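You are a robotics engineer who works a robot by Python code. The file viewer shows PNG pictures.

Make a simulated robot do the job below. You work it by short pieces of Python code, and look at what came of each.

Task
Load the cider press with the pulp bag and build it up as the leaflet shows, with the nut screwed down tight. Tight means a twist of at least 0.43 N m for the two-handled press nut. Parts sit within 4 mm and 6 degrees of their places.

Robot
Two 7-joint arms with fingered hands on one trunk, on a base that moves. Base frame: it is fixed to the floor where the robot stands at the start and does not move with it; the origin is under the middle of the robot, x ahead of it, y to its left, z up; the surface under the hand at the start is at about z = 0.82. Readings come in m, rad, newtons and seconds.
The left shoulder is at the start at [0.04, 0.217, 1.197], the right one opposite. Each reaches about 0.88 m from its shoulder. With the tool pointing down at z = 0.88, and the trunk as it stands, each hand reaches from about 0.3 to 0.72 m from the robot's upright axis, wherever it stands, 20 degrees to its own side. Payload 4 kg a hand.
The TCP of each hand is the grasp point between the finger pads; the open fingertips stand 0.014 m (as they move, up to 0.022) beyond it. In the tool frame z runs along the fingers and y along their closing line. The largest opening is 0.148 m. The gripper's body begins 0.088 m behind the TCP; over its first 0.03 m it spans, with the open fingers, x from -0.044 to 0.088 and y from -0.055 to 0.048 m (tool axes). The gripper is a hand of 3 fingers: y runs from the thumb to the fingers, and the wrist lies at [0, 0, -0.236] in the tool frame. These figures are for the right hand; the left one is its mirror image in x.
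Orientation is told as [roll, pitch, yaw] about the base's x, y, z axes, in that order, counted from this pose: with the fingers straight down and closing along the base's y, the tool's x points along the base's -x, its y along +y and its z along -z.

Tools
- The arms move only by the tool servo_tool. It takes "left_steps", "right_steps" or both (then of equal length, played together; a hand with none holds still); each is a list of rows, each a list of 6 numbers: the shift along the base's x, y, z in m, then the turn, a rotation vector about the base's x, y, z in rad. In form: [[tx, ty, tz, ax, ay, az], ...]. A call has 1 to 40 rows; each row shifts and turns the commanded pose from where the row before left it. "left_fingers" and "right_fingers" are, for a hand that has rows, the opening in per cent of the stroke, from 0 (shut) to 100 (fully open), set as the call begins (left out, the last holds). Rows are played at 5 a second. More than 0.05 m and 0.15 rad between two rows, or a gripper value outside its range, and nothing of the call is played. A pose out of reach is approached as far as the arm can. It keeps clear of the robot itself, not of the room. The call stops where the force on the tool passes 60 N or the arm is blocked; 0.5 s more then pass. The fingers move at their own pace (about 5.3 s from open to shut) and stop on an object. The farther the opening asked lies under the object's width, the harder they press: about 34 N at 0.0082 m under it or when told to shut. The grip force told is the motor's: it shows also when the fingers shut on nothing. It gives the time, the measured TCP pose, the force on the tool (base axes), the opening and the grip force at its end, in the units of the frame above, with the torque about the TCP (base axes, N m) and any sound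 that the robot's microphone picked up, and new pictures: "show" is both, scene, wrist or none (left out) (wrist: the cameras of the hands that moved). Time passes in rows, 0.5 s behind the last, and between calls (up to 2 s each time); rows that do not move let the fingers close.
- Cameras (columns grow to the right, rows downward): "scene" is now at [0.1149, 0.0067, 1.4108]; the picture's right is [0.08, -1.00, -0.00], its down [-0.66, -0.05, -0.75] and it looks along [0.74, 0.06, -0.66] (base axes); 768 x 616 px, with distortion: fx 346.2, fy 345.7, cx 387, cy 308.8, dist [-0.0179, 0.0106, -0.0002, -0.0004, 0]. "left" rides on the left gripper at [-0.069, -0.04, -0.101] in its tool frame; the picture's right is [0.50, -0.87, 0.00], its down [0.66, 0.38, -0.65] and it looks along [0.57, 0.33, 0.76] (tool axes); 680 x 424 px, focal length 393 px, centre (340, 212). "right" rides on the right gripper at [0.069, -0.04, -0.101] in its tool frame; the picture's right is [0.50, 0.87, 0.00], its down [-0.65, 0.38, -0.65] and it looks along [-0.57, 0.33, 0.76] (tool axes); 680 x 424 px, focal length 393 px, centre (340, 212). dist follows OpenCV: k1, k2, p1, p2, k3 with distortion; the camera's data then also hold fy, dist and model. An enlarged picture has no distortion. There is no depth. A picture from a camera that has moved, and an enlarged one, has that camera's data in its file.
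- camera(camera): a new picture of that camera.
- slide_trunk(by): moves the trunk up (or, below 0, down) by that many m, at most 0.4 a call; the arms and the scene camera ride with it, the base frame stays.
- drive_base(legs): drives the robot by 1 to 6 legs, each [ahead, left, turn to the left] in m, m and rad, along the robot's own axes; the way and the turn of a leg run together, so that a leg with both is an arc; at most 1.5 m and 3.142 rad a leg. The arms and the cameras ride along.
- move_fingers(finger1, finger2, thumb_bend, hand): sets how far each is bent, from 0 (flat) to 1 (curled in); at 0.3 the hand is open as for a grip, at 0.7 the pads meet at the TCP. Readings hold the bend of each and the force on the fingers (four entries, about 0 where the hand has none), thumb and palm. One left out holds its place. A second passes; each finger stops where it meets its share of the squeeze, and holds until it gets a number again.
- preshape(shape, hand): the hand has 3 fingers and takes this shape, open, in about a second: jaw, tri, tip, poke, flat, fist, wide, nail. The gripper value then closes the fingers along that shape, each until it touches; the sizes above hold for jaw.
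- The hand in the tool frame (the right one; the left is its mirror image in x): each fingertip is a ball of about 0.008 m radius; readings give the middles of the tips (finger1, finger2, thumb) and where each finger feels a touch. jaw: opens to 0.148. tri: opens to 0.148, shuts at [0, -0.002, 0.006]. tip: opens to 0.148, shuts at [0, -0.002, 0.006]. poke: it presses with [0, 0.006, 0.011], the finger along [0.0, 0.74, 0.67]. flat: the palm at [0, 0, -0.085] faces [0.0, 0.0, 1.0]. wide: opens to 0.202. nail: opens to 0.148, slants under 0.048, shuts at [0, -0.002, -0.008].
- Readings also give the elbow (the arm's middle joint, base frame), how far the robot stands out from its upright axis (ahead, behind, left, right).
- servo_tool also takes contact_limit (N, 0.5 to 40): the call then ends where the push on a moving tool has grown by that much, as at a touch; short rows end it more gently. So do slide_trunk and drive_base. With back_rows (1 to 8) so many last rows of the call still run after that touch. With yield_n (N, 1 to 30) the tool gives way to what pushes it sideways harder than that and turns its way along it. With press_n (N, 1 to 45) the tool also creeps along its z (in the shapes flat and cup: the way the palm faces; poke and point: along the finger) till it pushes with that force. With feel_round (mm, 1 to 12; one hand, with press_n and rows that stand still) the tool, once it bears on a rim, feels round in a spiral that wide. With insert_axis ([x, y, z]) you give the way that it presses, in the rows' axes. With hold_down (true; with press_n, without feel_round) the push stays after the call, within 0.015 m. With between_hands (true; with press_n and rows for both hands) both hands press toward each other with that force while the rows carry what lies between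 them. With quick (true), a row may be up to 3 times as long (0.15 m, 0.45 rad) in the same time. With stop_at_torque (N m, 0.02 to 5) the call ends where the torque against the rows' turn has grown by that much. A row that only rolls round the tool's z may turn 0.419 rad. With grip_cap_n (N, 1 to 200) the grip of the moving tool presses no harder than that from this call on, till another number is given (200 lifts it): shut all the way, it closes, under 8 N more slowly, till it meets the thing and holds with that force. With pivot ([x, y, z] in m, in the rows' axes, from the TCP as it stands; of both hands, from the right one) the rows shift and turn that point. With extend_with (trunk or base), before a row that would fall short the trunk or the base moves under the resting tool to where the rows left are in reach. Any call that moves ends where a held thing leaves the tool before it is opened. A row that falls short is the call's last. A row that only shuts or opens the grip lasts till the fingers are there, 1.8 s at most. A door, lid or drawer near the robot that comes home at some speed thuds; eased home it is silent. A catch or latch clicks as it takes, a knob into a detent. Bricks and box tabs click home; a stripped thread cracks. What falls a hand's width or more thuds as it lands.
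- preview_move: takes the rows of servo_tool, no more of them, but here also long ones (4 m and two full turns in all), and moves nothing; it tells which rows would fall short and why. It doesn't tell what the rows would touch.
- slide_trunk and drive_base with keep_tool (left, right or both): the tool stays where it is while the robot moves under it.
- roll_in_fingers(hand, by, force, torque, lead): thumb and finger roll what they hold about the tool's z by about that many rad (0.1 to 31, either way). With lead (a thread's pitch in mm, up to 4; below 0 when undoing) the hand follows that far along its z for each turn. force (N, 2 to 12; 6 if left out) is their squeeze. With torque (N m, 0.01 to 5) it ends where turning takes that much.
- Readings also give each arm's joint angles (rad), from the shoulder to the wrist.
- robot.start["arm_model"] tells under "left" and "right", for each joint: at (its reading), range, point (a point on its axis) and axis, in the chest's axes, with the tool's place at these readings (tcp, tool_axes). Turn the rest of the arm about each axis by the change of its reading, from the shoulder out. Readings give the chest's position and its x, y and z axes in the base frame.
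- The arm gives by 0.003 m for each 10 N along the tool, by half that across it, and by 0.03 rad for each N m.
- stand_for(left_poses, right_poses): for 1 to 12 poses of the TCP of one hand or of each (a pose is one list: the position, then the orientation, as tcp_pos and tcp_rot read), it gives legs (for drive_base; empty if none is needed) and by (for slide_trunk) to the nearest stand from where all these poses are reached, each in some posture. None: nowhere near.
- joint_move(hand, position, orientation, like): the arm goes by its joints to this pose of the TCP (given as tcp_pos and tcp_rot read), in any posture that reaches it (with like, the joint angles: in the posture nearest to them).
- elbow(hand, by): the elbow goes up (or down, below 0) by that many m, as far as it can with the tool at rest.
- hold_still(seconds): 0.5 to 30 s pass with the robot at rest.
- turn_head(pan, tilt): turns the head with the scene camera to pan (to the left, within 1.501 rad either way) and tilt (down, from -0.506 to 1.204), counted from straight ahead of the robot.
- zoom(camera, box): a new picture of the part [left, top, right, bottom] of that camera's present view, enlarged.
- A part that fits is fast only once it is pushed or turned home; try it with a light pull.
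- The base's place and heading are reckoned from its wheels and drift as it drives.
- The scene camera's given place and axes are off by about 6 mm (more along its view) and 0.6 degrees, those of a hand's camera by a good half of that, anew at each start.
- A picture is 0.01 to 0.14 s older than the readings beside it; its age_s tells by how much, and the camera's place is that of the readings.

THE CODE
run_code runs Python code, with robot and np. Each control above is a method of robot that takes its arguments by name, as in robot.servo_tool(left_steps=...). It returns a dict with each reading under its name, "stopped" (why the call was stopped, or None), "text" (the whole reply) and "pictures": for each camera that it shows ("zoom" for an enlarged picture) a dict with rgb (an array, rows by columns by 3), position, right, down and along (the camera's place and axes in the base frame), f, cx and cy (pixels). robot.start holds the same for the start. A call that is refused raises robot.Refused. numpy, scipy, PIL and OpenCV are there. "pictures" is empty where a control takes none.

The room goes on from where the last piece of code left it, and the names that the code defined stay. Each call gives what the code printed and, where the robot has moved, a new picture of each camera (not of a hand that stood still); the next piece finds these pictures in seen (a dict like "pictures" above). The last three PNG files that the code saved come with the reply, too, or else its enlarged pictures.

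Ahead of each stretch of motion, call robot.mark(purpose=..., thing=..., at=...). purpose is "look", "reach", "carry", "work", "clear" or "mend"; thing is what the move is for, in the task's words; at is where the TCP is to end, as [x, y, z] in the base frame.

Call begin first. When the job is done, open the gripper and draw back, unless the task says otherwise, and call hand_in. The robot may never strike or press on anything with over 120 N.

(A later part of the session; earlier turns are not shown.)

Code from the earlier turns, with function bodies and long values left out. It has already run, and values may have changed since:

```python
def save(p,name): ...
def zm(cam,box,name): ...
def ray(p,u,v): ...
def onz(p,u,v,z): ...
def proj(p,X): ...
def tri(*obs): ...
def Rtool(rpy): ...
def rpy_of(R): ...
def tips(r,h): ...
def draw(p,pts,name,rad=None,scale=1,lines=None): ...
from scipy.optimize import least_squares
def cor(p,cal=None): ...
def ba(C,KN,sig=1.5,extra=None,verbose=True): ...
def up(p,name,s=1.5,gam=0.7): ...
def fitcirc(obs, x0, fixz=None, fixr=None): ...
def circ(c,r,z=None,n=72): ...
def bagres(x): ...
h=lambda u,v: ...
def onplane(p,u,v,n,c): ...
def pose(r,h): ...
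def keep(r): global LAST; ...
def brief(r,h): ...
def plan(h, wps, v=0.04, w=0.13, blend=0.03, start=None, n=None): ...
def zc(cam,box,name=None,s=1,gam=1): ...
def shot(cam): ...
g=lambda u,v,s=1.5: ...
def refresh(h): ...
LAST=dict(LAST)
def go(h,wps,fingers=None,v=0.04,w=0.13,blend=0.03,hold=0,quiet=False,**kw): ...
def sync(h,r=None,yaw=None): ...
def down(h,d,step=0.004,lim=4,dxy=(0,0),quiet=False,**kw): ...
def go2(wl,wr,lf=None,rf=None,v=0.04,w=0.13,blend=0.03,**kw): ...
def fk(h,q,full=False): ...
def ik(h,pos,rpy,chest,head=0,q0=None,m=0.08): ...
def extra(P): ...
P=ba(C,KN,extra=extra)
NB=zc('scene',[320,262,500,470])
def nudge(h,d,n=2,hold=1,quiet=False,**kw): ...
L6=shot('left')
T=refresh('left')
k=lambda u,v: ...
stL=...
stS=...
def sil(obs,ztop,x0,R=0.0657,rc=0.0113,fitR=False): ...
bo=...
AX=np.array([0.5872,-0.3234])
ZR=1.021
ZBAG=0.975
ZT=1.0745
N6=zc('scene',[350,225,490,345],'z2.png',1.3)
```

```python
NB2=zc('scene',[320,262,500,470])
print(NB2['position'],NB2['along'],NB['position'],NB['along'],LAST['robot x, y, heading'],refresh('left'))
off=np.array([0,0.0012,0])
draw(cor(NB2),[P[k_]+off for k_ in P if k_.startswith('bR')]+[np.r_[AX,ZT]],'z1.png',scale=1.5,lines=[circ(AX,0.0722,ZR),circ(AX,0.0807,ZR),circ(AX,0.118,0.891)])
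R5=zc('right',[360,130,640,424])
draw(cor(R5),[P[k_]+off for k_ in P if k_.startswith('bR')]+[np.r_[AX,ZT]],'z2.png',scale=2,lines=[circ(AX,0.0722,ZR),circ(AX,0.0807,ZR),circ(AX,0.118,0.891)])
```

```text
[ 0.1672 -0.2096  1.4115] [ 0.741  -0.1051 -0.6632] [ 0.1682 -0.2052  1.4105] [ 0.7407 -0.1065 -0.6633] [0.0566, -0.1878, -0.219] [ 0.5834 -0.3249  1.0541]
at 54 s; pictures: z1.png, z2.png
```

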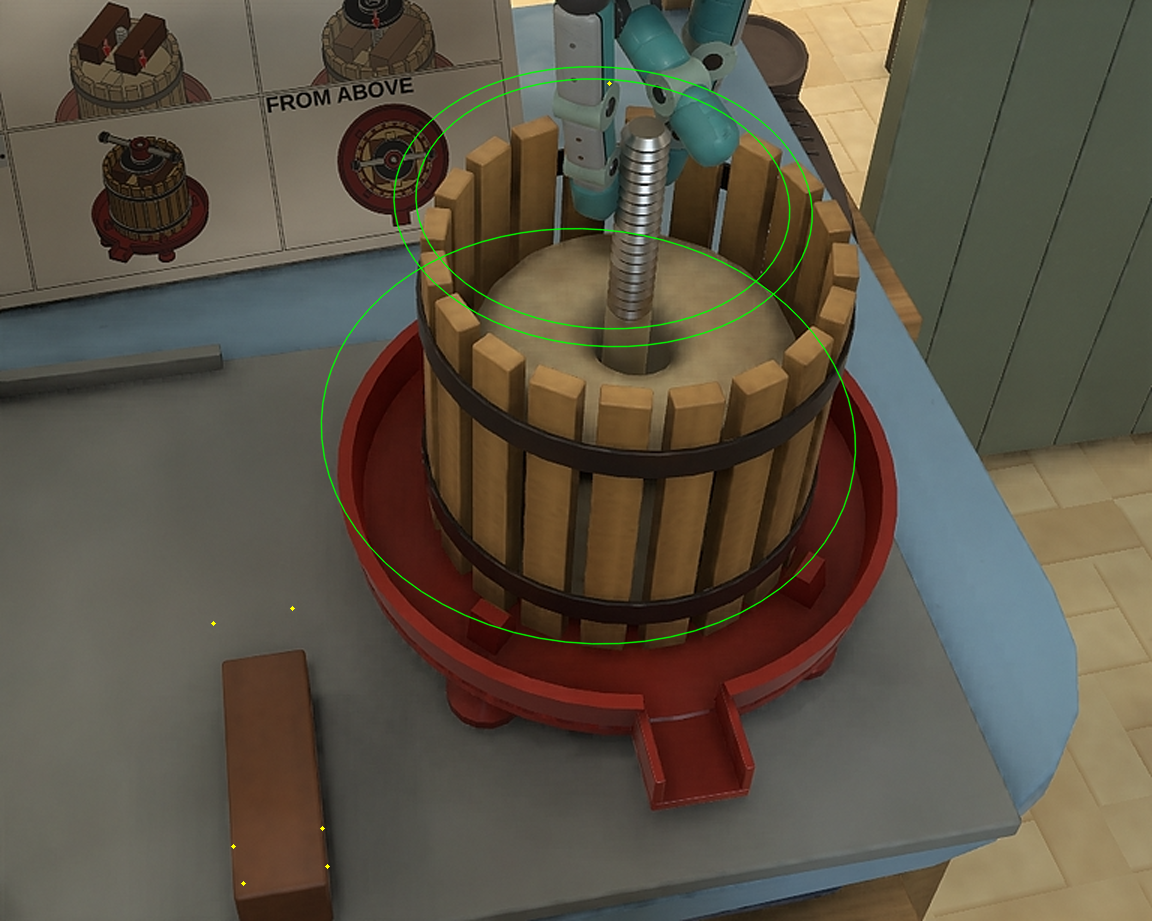

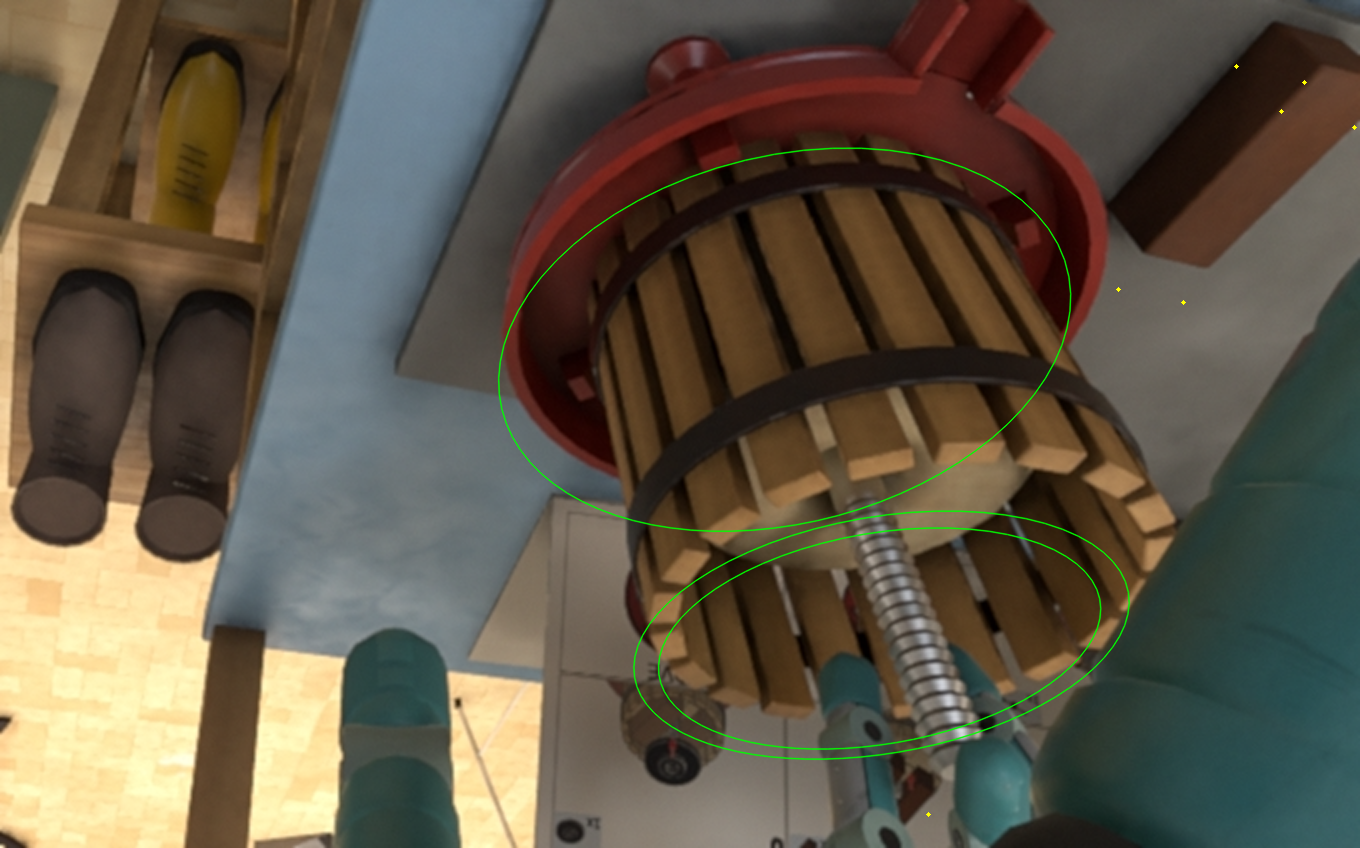

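```python
r=brief(robot.hold_still(seconds=0.5),'left')
print(tips(r,'left'))
print('spindle',tri((cor(NB2),*g(646,130)),(cor(R5),*h(960,760))),onz(cor(NB2),*g(646,130),ZT))
N7=zc('scene',[380,235,470,325],'z1.png',1.4)
L7=shot('left'); up(L7,'z2.png',1.6,0.9)
S7=shot('scene'); up(S7,'z3.png',1.4,1)
```

```text
t 54.0 stopped None
  tcp_pos [0.5829, -0.3256, 1.0554]
  tcp_rot [0.004, -0.002, 1.998]
  ft_force [-1.8, -0.2, 4.7]
  moment [-0.04, 0.08, -0.02]
  opening 0.0
  gripper_force 0.1
  bend [0.6, 0.6, 0.77]
  finger forces [1.2, 0.1, 0.1, 0.0, 5.8, 0.0]
  fingertips [[-0.0135, 0.0115, 0.0151], [0.014, 0.0082, 0.0156], [-0.0002, 0.0416, -0.02]]
  joint angles [1.686, 0.101, -1.438, 1.248, -2.262, 2.166, 1.052]
  elbow [0.501, -0.0591, 1.243]
  | left_mean force: [-2.13, 0.42, 3.6] | left_touch: [[-0.0106, 0.016, 0.015], -, [-0.0024, 0.0295, -0.0188]]
[[ 0.5668 -0.3181  1.0404]
 [ 0.5812 -0.3417  1.0398]
 [ 0.545  -0.3427  1.0756]]
spindle (array([ 0.5597, -0.331 ,  1.0723]), array([0.0012, 0.0012])) [ 0.5589 -0.3308  1.0745]
at 54 s; pictures: scene, left, z1.png, z2.png, z3.png
```

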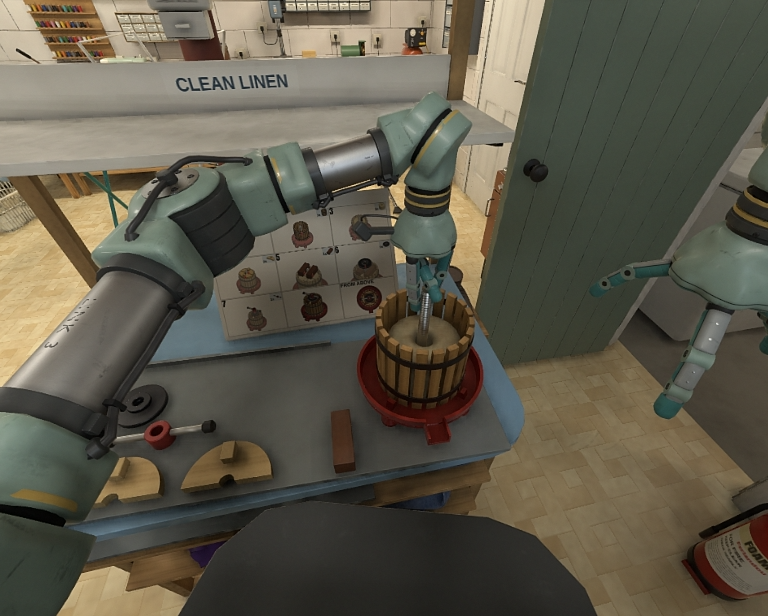

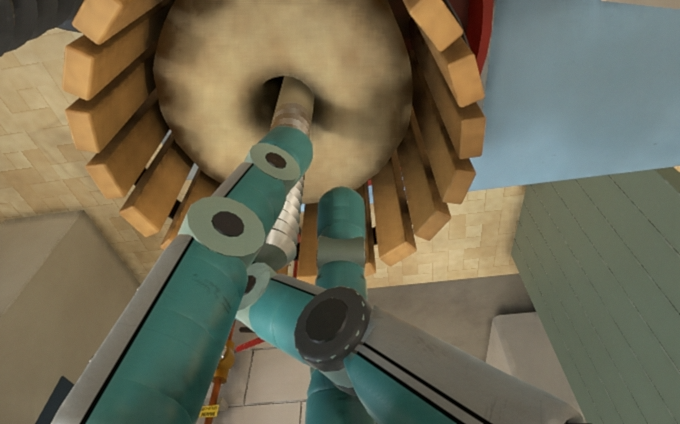

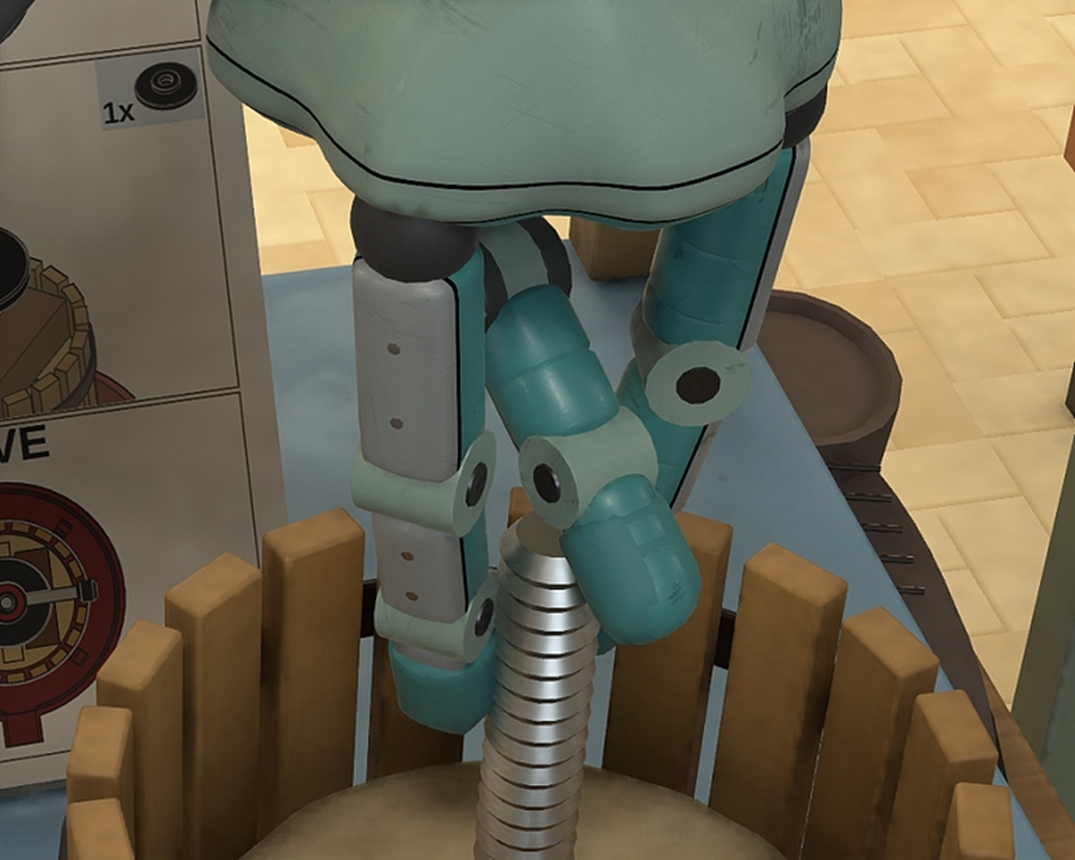

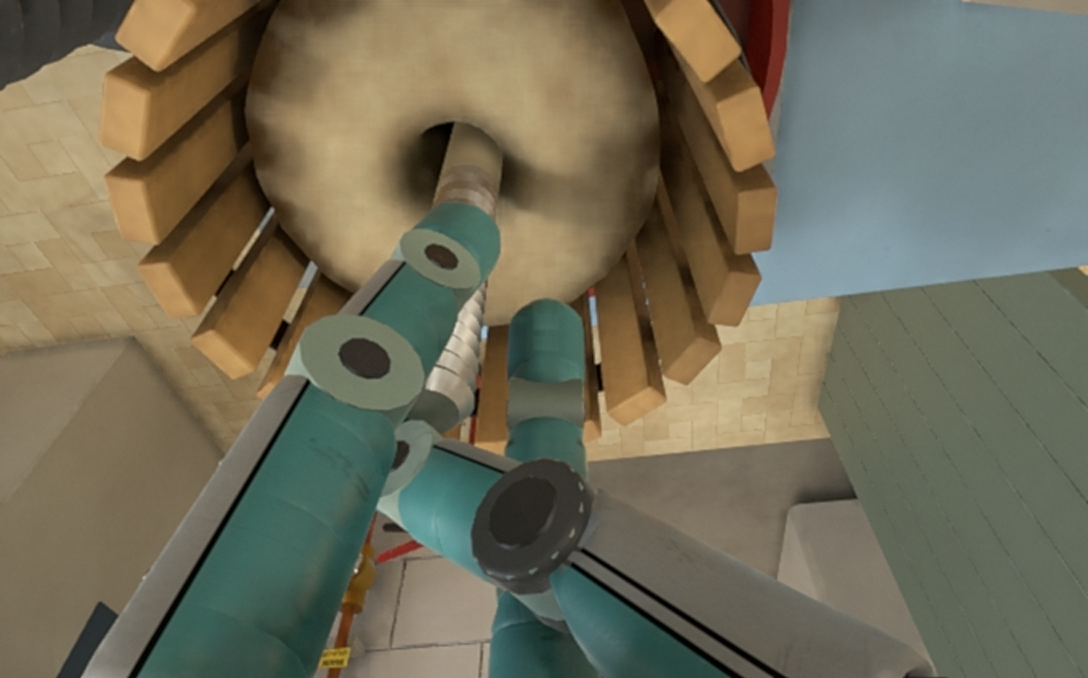

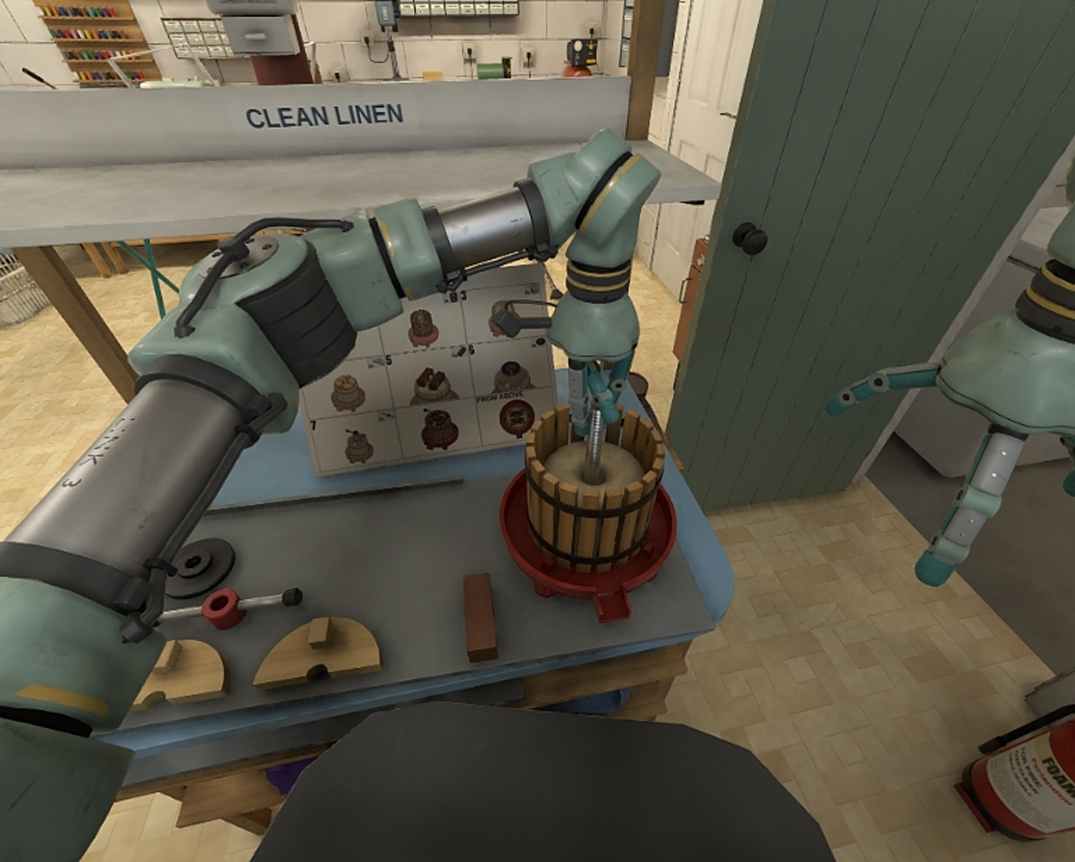

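```python
r=go('left',[[0.589,-0.323,1.075,2.0],[0.585,-0.324,1.112,2.0]],v=0.02,blend=0.008)
r=brief(robot.preshape(shape='jaw',hand='left'),'left')
r=go('left',[[0.556,-0.332,1.095,2.0]],v=0.008,blend=0.004,fingers=43,hold=8)
L8=shot('left'); up(L8,'z1.png',2,0.9); print(refresh('left'))
N8=zc('scene',[360,215,495,365],'z2.png',1.5,0.9)
```

```text
t 55.7 stopped None
  tcp_pos [0.5859, -0.3231, 1.1128]
  tcp_rot [-0.006, 0.002, 1.996]
  ft_force [-0.9, 0.3, 0.5]
  moment [0.03, -0.01, 0.02]
  opening 0.0
  gripper_force 0.0
  bend [0.6, 0.6, 0.77]
  finger forces [0.1, 0.1, 0.0, 0.0, 0.1, 0.0]
  fingertips [[-0.012, 0.0113, 0.015], [0.014, 0.0082, 0.0156], [0.0006, 0.0327, -0.0103]]
  joint angles [1.808, 0.086, -1.45, 1.185, -2.208, 2.232, 0.981]
  elbow [0.4901, -0.0636, 1.2849]
  | left joints allow a turn about the tool's z of: [4.014, -2.269]
  cmd [ 0.585 -0.324  1.112  0.     0.     2.   ]
t 56.6 stopped None
  tcp_pos [0.5856, -0.3233, 1.113]
  tcp_rot [-0.006, 0.002, 1.996]
  ft_force [0.1, -0.4, -0.6]
  moment [0.0, -0.01, -0.01]
  opening 0.1469
  gripper_force 0.0
  bend [0.31, 0.31, 0.31]
  finger forces [0.0, 0.1, 0.0, 0.0, 0.0, 0.1]
  fingertips [[-0.0686, 0.0407, 0.0055], [0.0695, 0.0403, 0.0066], [0.0, -0.0787, 0.0074]]
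  joint angles [1.808, 0.086, -1.45, 1.185, -2.21, 2.232, 0.981]
  elbow [0.4901, -0.0636, 1.2849]
t 61.3 stopped None
  tcp_pos [0.5546, -0.3331, 1.0965]
  tcp_rot [-0.006, 0.004, 1.996]
  ft_force [-0.7, -0.8, -1.1]
  moment [-0.01, 0.01, 0.0]
  opening 0.0631
  gripper_force 0.1
  bend [0.53, 0.53, 0.53]
  finger forces [0.0, 0.1, 0.0, 0.0, 0.0, 0.1]
  fingertips [[-0.0334, 0.0203, 0.0061], [0.0342, 0.0202, 0.0063], [-0.0004, -0.0396, 0.006]]
  joint angles [1.766, 0.089, -1.419, 1.316, -2.224, 2.224, 1.114]
  elbow [0.494, -0.0623, 1.2698]
  | left joints allow a turn about the tool's z of: [4.189, -2.269] | left_mean force: [-0.03, 0.07, -0.04]
  cmd [ 0.556 -0.332  1.095  0.     0.     2.   ]
[ 0.5544 -0.3319  1.0959]
at 61 s; pictures: scene, left, z1.png, z2.png
```

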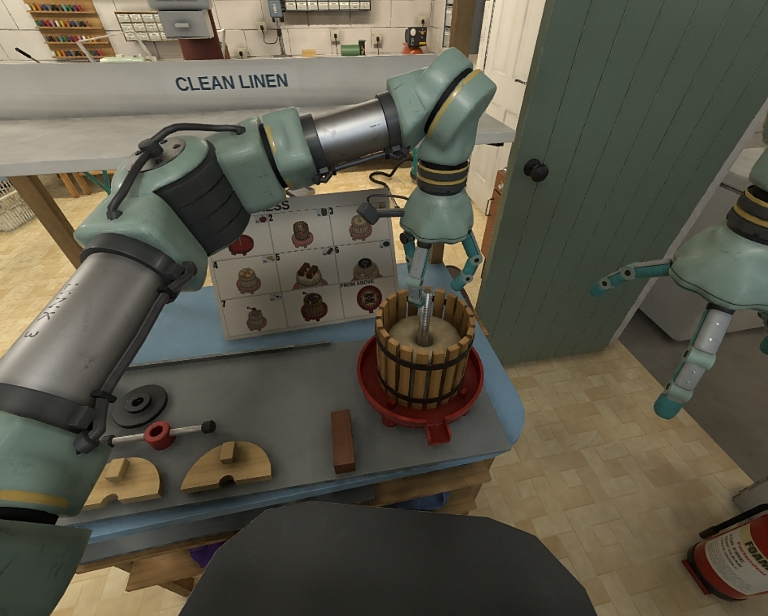

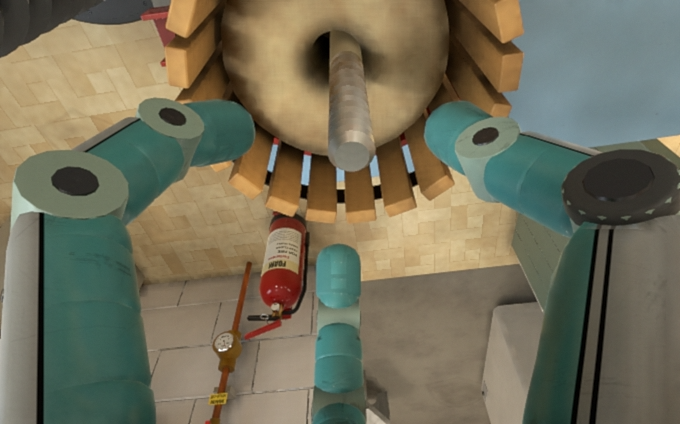

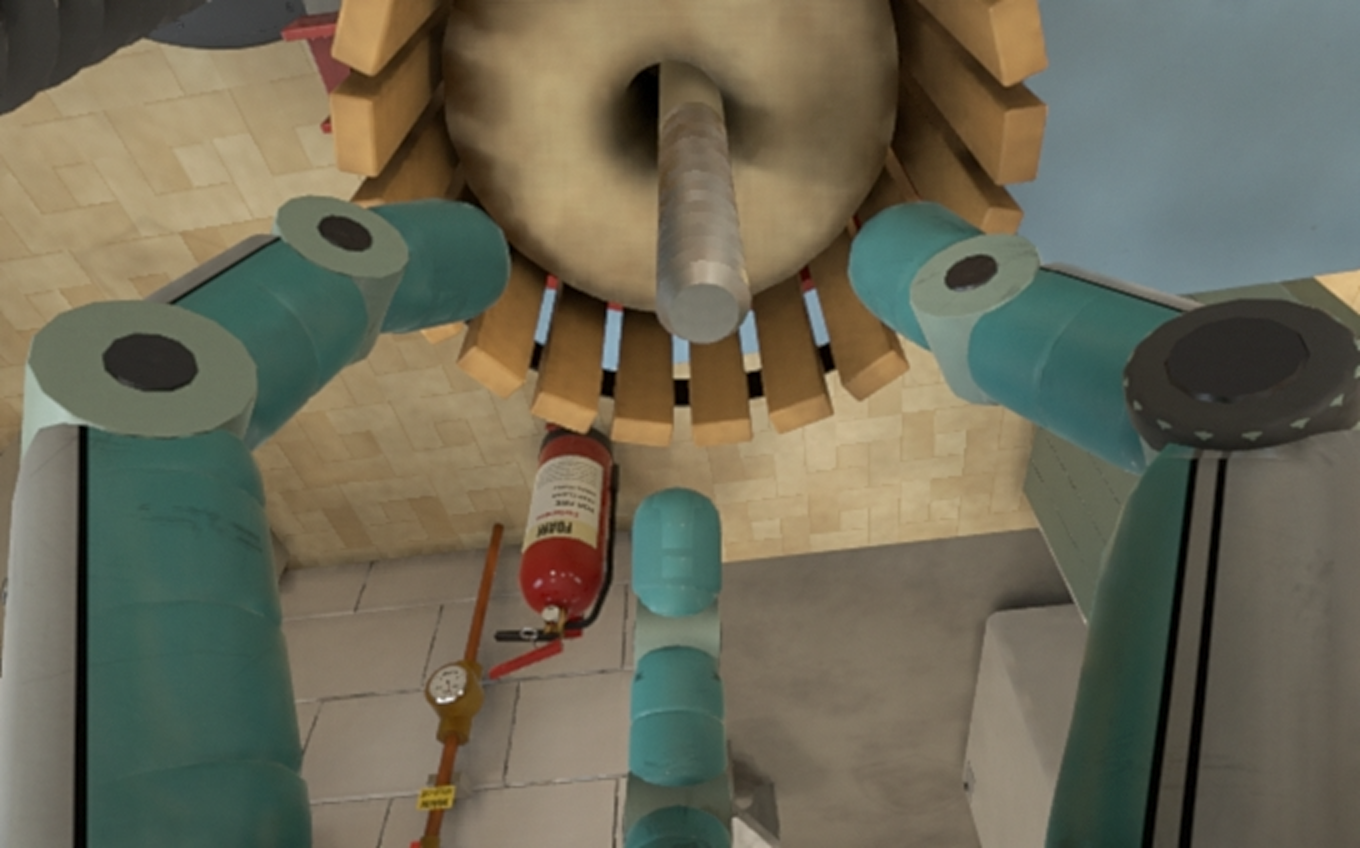

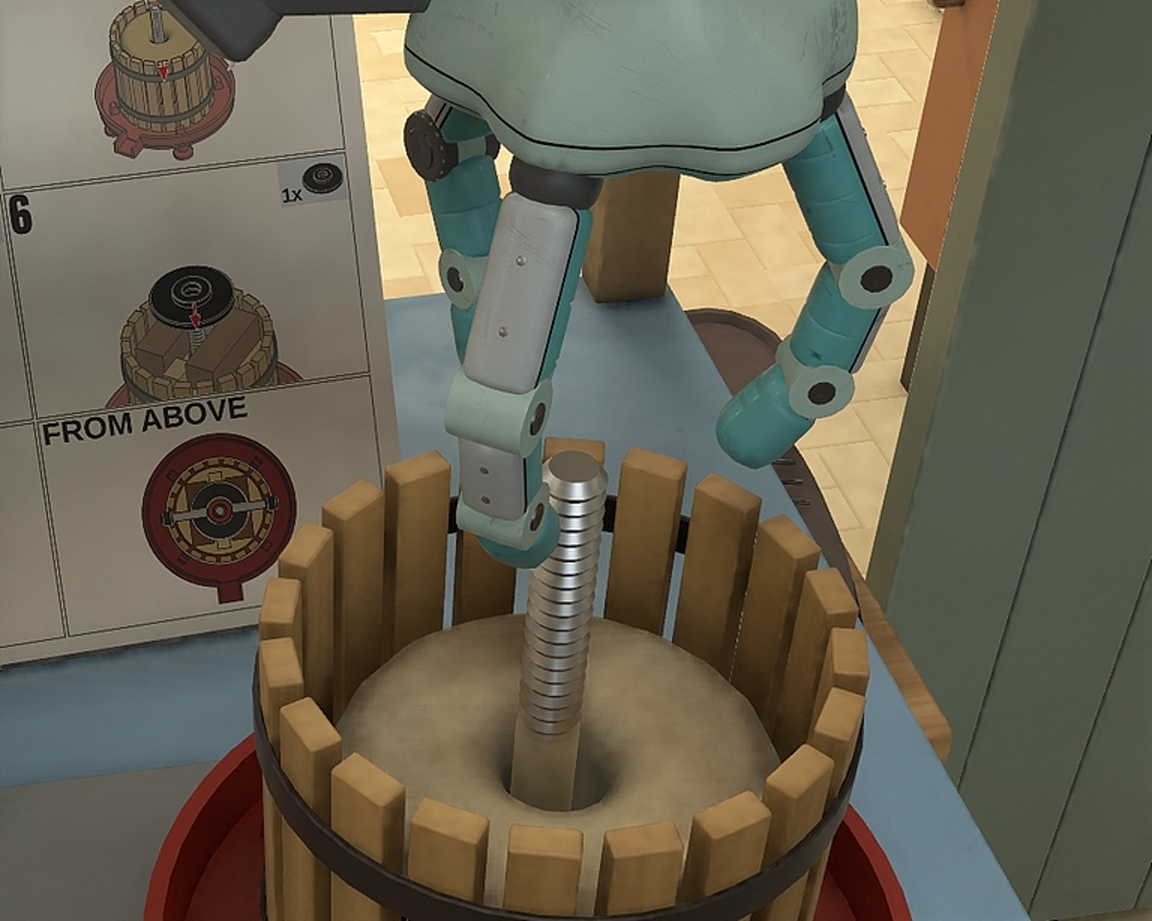

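```python
stL=[h(*a) for a in [(356,135),(494,372),(566,413),(642,432),(722,432),(801,414),(873,374),(1024,140),(356,32),(1021,36)]]
stS=[g(*a) for a in [(545,842),(642,836),(732,811),(801,767),(842,710),(848,651),(830,592),(789,537),(727,491),(653,461),(418,467),(353,501),(306,547),(281,603),(282,661),(311,723),(369,776),(450,818)]]
print('basket both',fitcirc([(L8,stL),(N8,stS)],[.557,-.33,1.021,.0765]))
print('basket L',fitcirc([(L8,stL)],[.557,-.33,1.021,.0765],fixr=.0765),'S',fitcirc([(N8,stS)],[.557,-.33,1.021,.0765],fixr=.0765))
print('spindle top',tri((cor(L8),*h(705,312)),(cor(N8),*g(575,466))),onz(cor(L8),*h(705,312),ZT),onz(cor(N8),*g(575,466),ZT))
bo=[h(*a) for a in [(452,10),(443,70),(449,130),(470,190),(550,277),(610,303),(650,311),(755,297),(805,268),(862,205),(890,145),(899,70),(891,10)]]
print('bag',sil([(L8,bo)],0.975,[.55,-.33],fitR=True))
T=refresh('left'); n2=np.array([np.cos(np.radians(174.4)),np.sin(np.radians(174.4)),0])
for n_,uv,o_ in [('knuckle',(877,279),.012),('distal',(821,393),.010),('tip',(754,433),0)]:
    X=onplane(cor(N8),*g(*uv),n2,T@n2+o_)-T; print(n_,X, np.linalg.norm(X[:2]-o_*n2[:2]))
```

```text
basket both (array([ 0.5589, -0.3315,  1.0208,  0.0762]), np.float64(0.0008989193428062746))
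basket L (array([ 0.5588, -0.329 ,  1.022 ,  0.0765]), np.float64(0.0005124944886863972)) S (array([ 0.5602, -0.3325,  1.0196,  0.0765]), np.float64(0.00036763238781448507))
spindle top (array([ 0.5609, -0.3314,  1.074 ]), array([0.001, 0.001])) [ 0.5607 -0.3298  1.0745] [ 0.5611 -0.3322  1.0745]
bag (array([ 0.5544, -0.332 ,  0.0658]), np.float64(0.00019688667334032833))
knuckle [-0.0179 -0.0593  0.0464] 0.06073043576289922
distal [-0.0152 -0.0524  0.0127] 0.05363231568072057
tip [-0.0041 -0.042  -0.007 ] 0.04215460402679187
at 61 s; pictures: none, as the robot has not moved
```

```python
AX=np.array([0.5607,-0.3300])
robot.mark(purpose='mend',thing='pulp bag',at=[0.533,-0.261,0.988])
r=go('left',[[0.5265,-0.263,1.097,2.0]],v=0.008,blend=0.004,fingers=100,hold=1,quiet=True)
print(r['left_opening'],tips(r,'left'))
if r['left_opening']>0.142:
    r=go('left',[[0.5265,-0.263,1.0,2.0]],v=0.02,blend=0.008,quiet=True)
    r=down('left',0.016,step=0.003,lim=4)
    print(tips(r,'left'))
L9=shot('left'); up(L9,'z1.png',2,0.9)
N9=zc('scene',[360,255,495,365],'z2.png',1.5,0.9)
```

```text
0.1474 [[ 0.4604 -0.2152  1.0917]
 [ 0.5191 -0.3439  1.0934]
 [ 0.6014 -0.2289  1.093 ]]
t 69.5 stopped stopped in row 6 (left hand): the force on the tool changed by as much as was asked; the commanded pose now lies on the row's line, as far along as the tool got
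  tcp_pos [0.5264, -0.262, 0.9888]
  tcp_rot [-0.004, 0.012, 1.999]
  ft_force [-0.2, 1.1, 1.9]
  moment [-0.16, 0.01, 0.07]
  opening 0.1479
  gripper_force 0.0
  bend [0.3, 0.3, 0.3]
  finger forces [0.0, 2.4, 0.1, 0.0, 0.0, 0.0]
  fingertips [[-0.071, 0.0409, 0.0066], [0.0705, 0.0405, 0.0054], [-0.0004, -0.0819, 0.0063]]
  joint angles [1.534, 0.318, -1.424, 1.738, -2.311, 2.098, 1.351]
  elbow [0.5089, 0.0192, 1.1861]
  | left joints allow a turn about the tool's z of: [4.538, -1.92] | stopped in row 6 (left hand): the force on the tool changed by as much as was asked; the commanded pose now lies on the row's line, as far along as the tool got | left_touch: [-, [0.0712, 0.0408, 0.0115], -]
[[ 0.4598 -0.2145  0.9812]
 [ 0.5189 -0.343   0.9841]
 [ 0.6008 -0.2277  0.9828]]
at 69 s; pictures: scene, left, z1.png, z2.png
```

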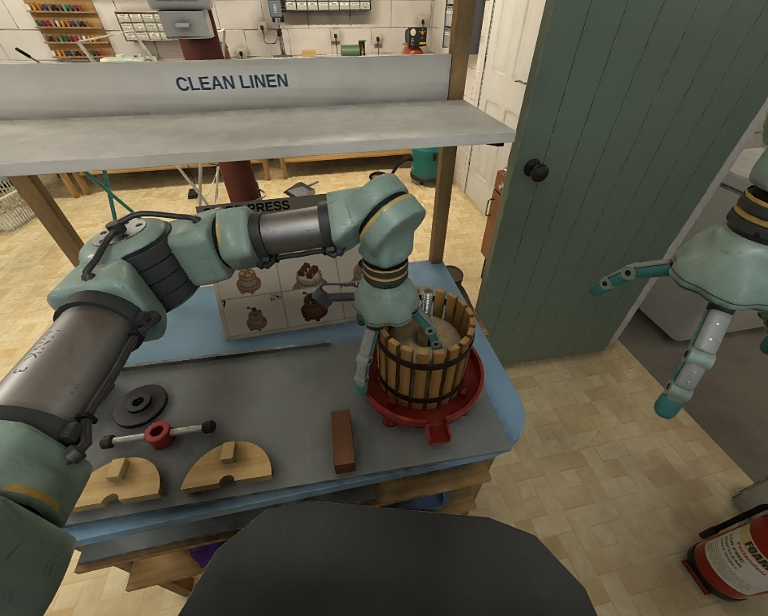

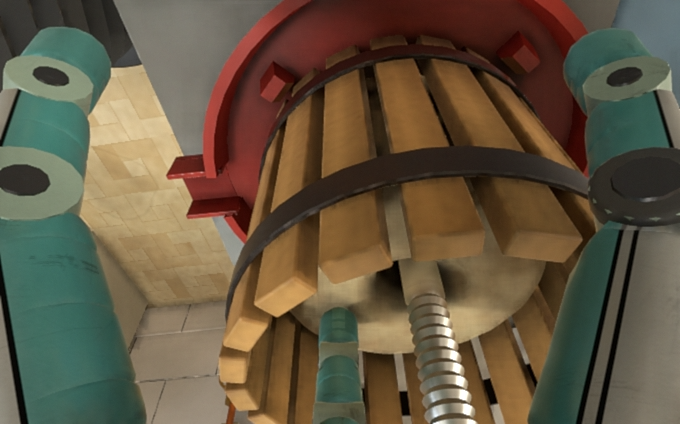

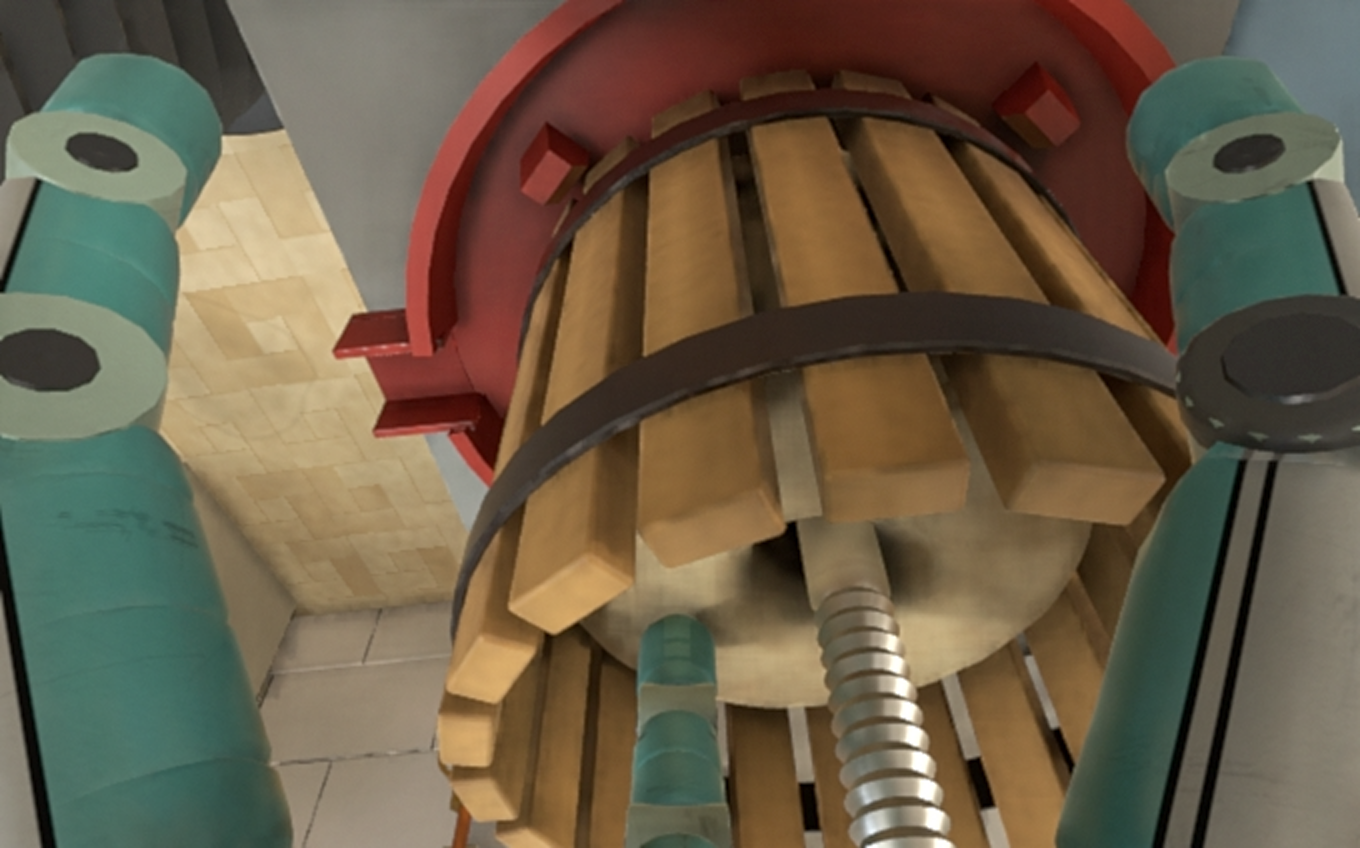

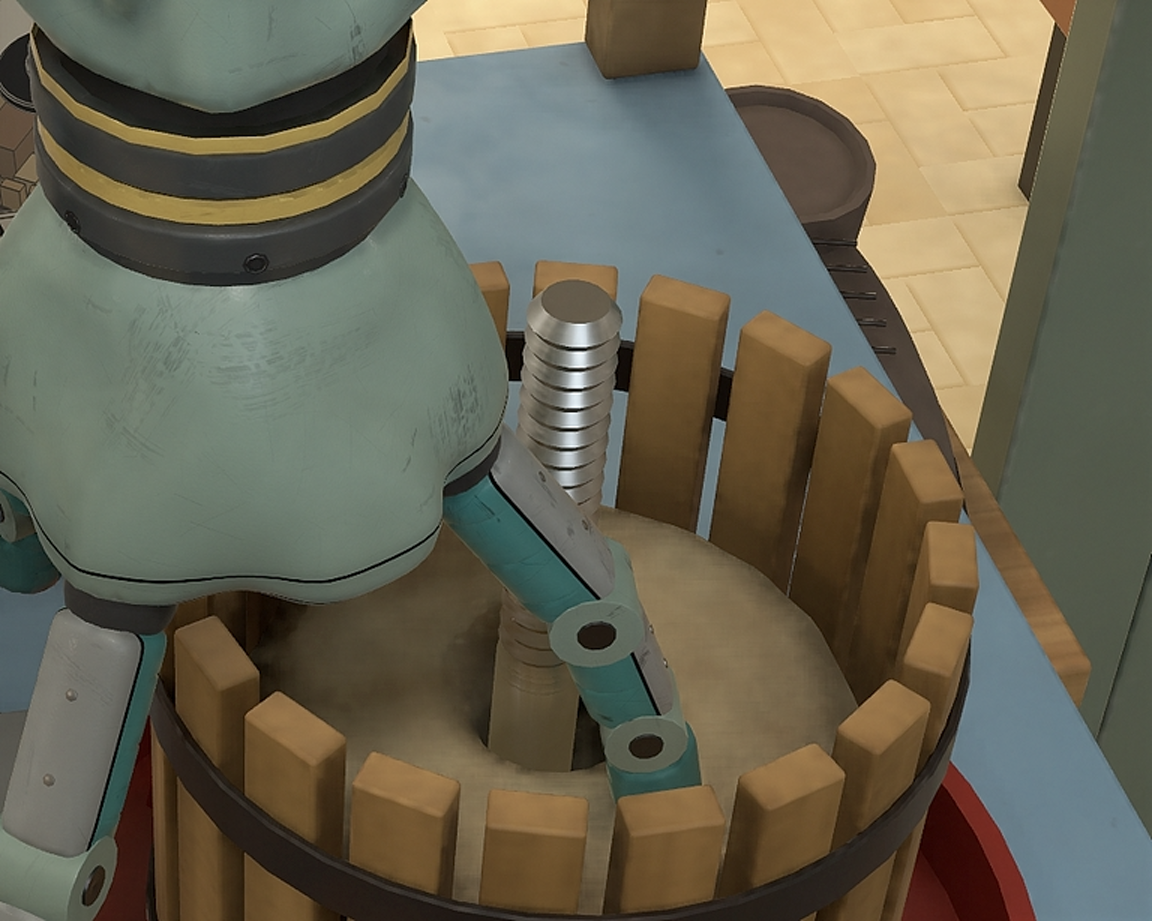

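```python
def bagview():
    global L9,N9
    L9=zc('left',[260,215,580,415]); N9=zc('scene',[370,275,485,367])
    draw(cor(L9),[],'z1.png',scale=2,lines=[circ(AX,0.0635,ZBAG-.003),circ(AX,0.009,ZBAG+.006)])
    up(N9,'z2.png',1.5,0.8)
r=brief(robot.servo_tool(left_steps=[[0,0.001,0,0,0,0]]*4+[[0.002,0.0008,0,0,0,0]]*5+[[0]*6]*2,press_n=16),'left'); sync('left')
print(tips(r,'left')); bagview()
```

```text
t 72.3 stopped None
  tcp_pos [0.5337, -0.2579, 0.9814]
  tcp_rot [0.017, 0.048, 1.976]
  ft_force [-7.2, -2.9, 15.9]
  moment [-1.4, 0.24, -0.54]
  opening 0.1478
  gripper_force 0.1
  bend [0.3, 0.26, 0.3]
  finger forces [0.0, 15.8, 0.0, 0.0, 0.0, 0.1]
  fingertips [[-0.071, 0.0409, 0.0066], [0.0728, 0.0463, 0.0045], [-0.0004, -0.0819, 0.0063]]
  joint angles [1.504, 0.353, -1.408, 1.737, -2.304, 2.047, 1.316]
  elbow [0.5092, 0.0299, 1.178]
  | left joints allow a turn about the tool's z of: [4.538, -1.92] | left_mean force: [-5.21, -1.31, 15.32] | left_touch: [-, [0.0747, 0.0458, 0.0089], -]
[[ 0.4682 -0.2091  0.9721]
 [ 0.5198 -0.3432  0.9812]
 [ 0.6088 -0.2256  0.9737]]
at 72 s; pictures: scene, left, z1.png, z2.png
```

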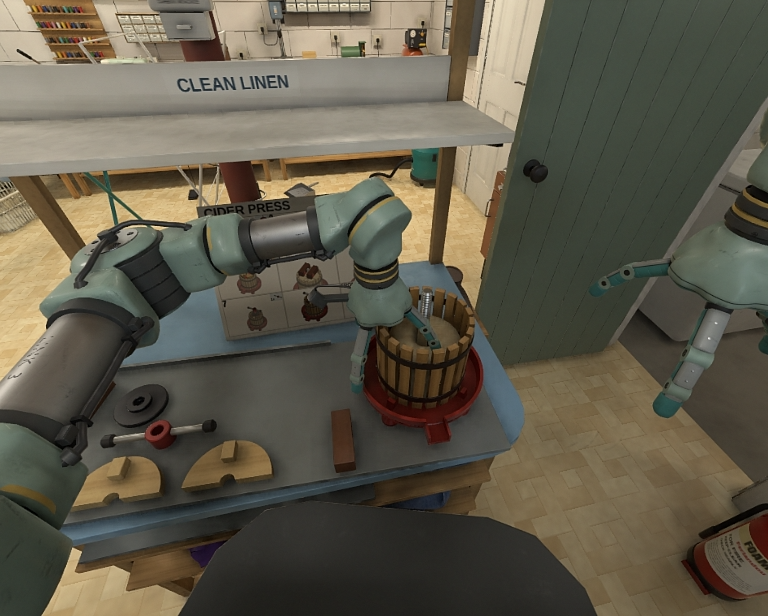

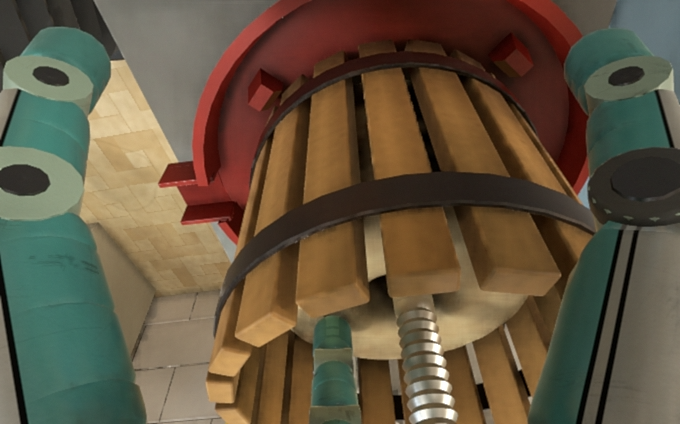

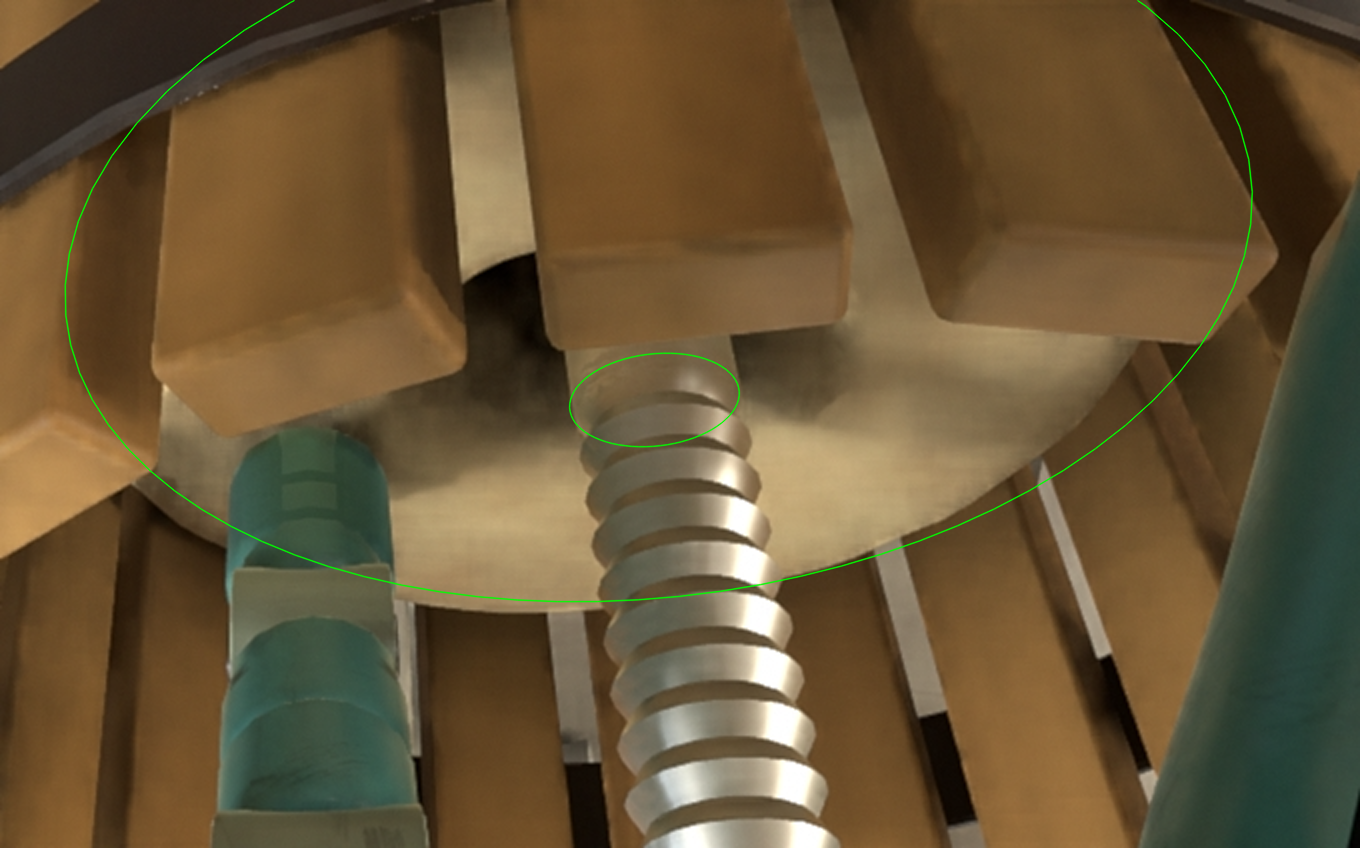

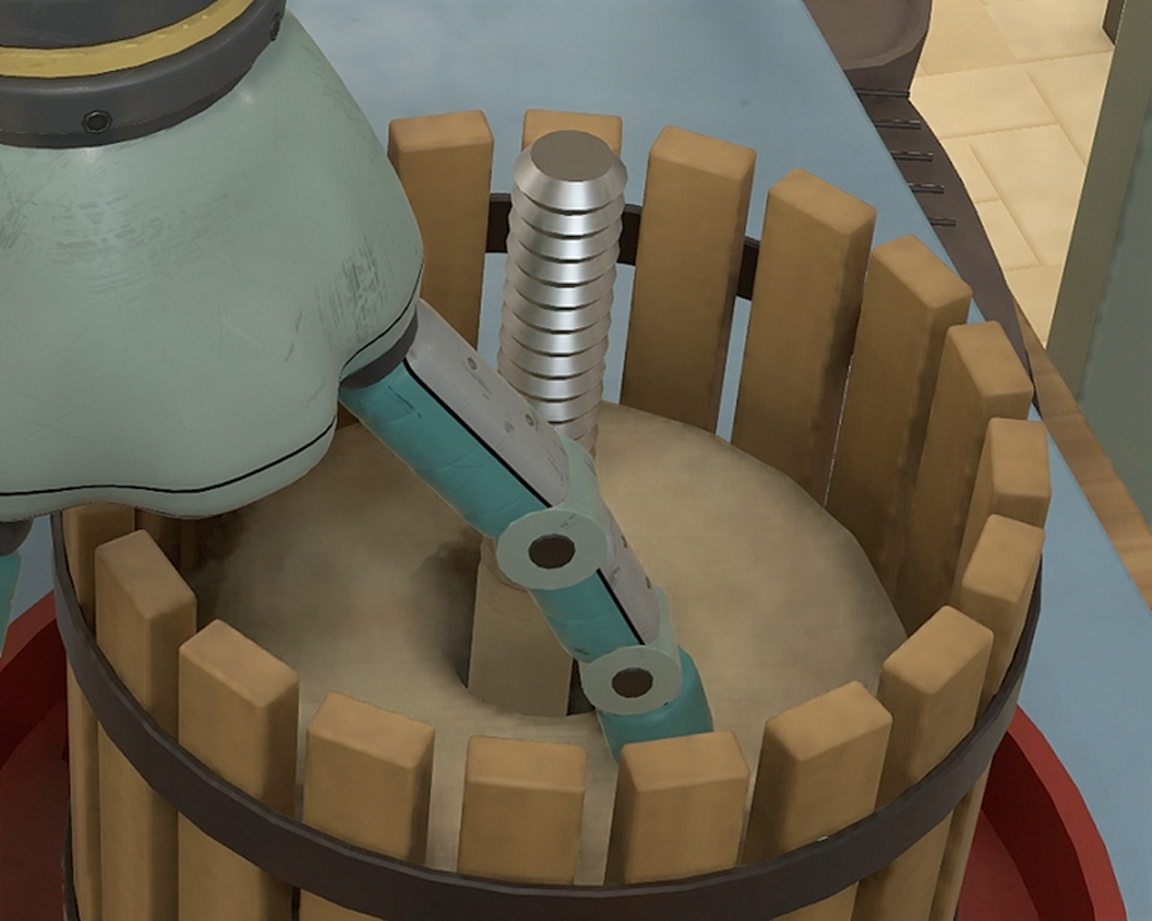

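```python
r=brief(robot.servo_tool(left_steps=[[0.002,0.0007,0,0,0,0]]*5+[[0]*6]*2,press_n=18),'left'); sync('left')
print(tips(r,'left')); bagview()
```

```text
t 74.4 stopped None
  tcp_pos [0.5409, -0.2558, 0.9819]
  tcp_rot [0.023, 0.058, 1.956]
  ft_force [-13.2, -5.3, 19.6]
  moment [-1.7, 0.3, -1.04]
  opening 0.1478
  gripper_force 0.0
  bend [0.3, 0.28, 0.3]
  finger forces [0.0, 20.6, 0.1, 0.0, 0.0, 0.0]
  fingertips [[-0.071, 0.0409, 0.0066], [0.0726, 0.0431, 0.0051], [-0.0004, -0.0819, 0.0063]]
  joint angles [1.504, 0.361, -1.408, 1.712, -2.29, 2.03, 1.271]
  elbow [0.5083, 0.0336, 1.1807]
  | left joints allow a turn about the tool's z of: [4.538, -2.094] | left_mean force: [-12.57, -5.4, 18.28] | left_touch: [-, [0.0755, 0.0438, 0.0104], -]
[[ 0.4764 -0.2058  0.9721]
 [ 0.5282 -0.3394  0.982 ]
 [ 0.6167 -0.2252  0.9737]]
at 74 s; pictures: scene, left, z1.png, z2.png
```

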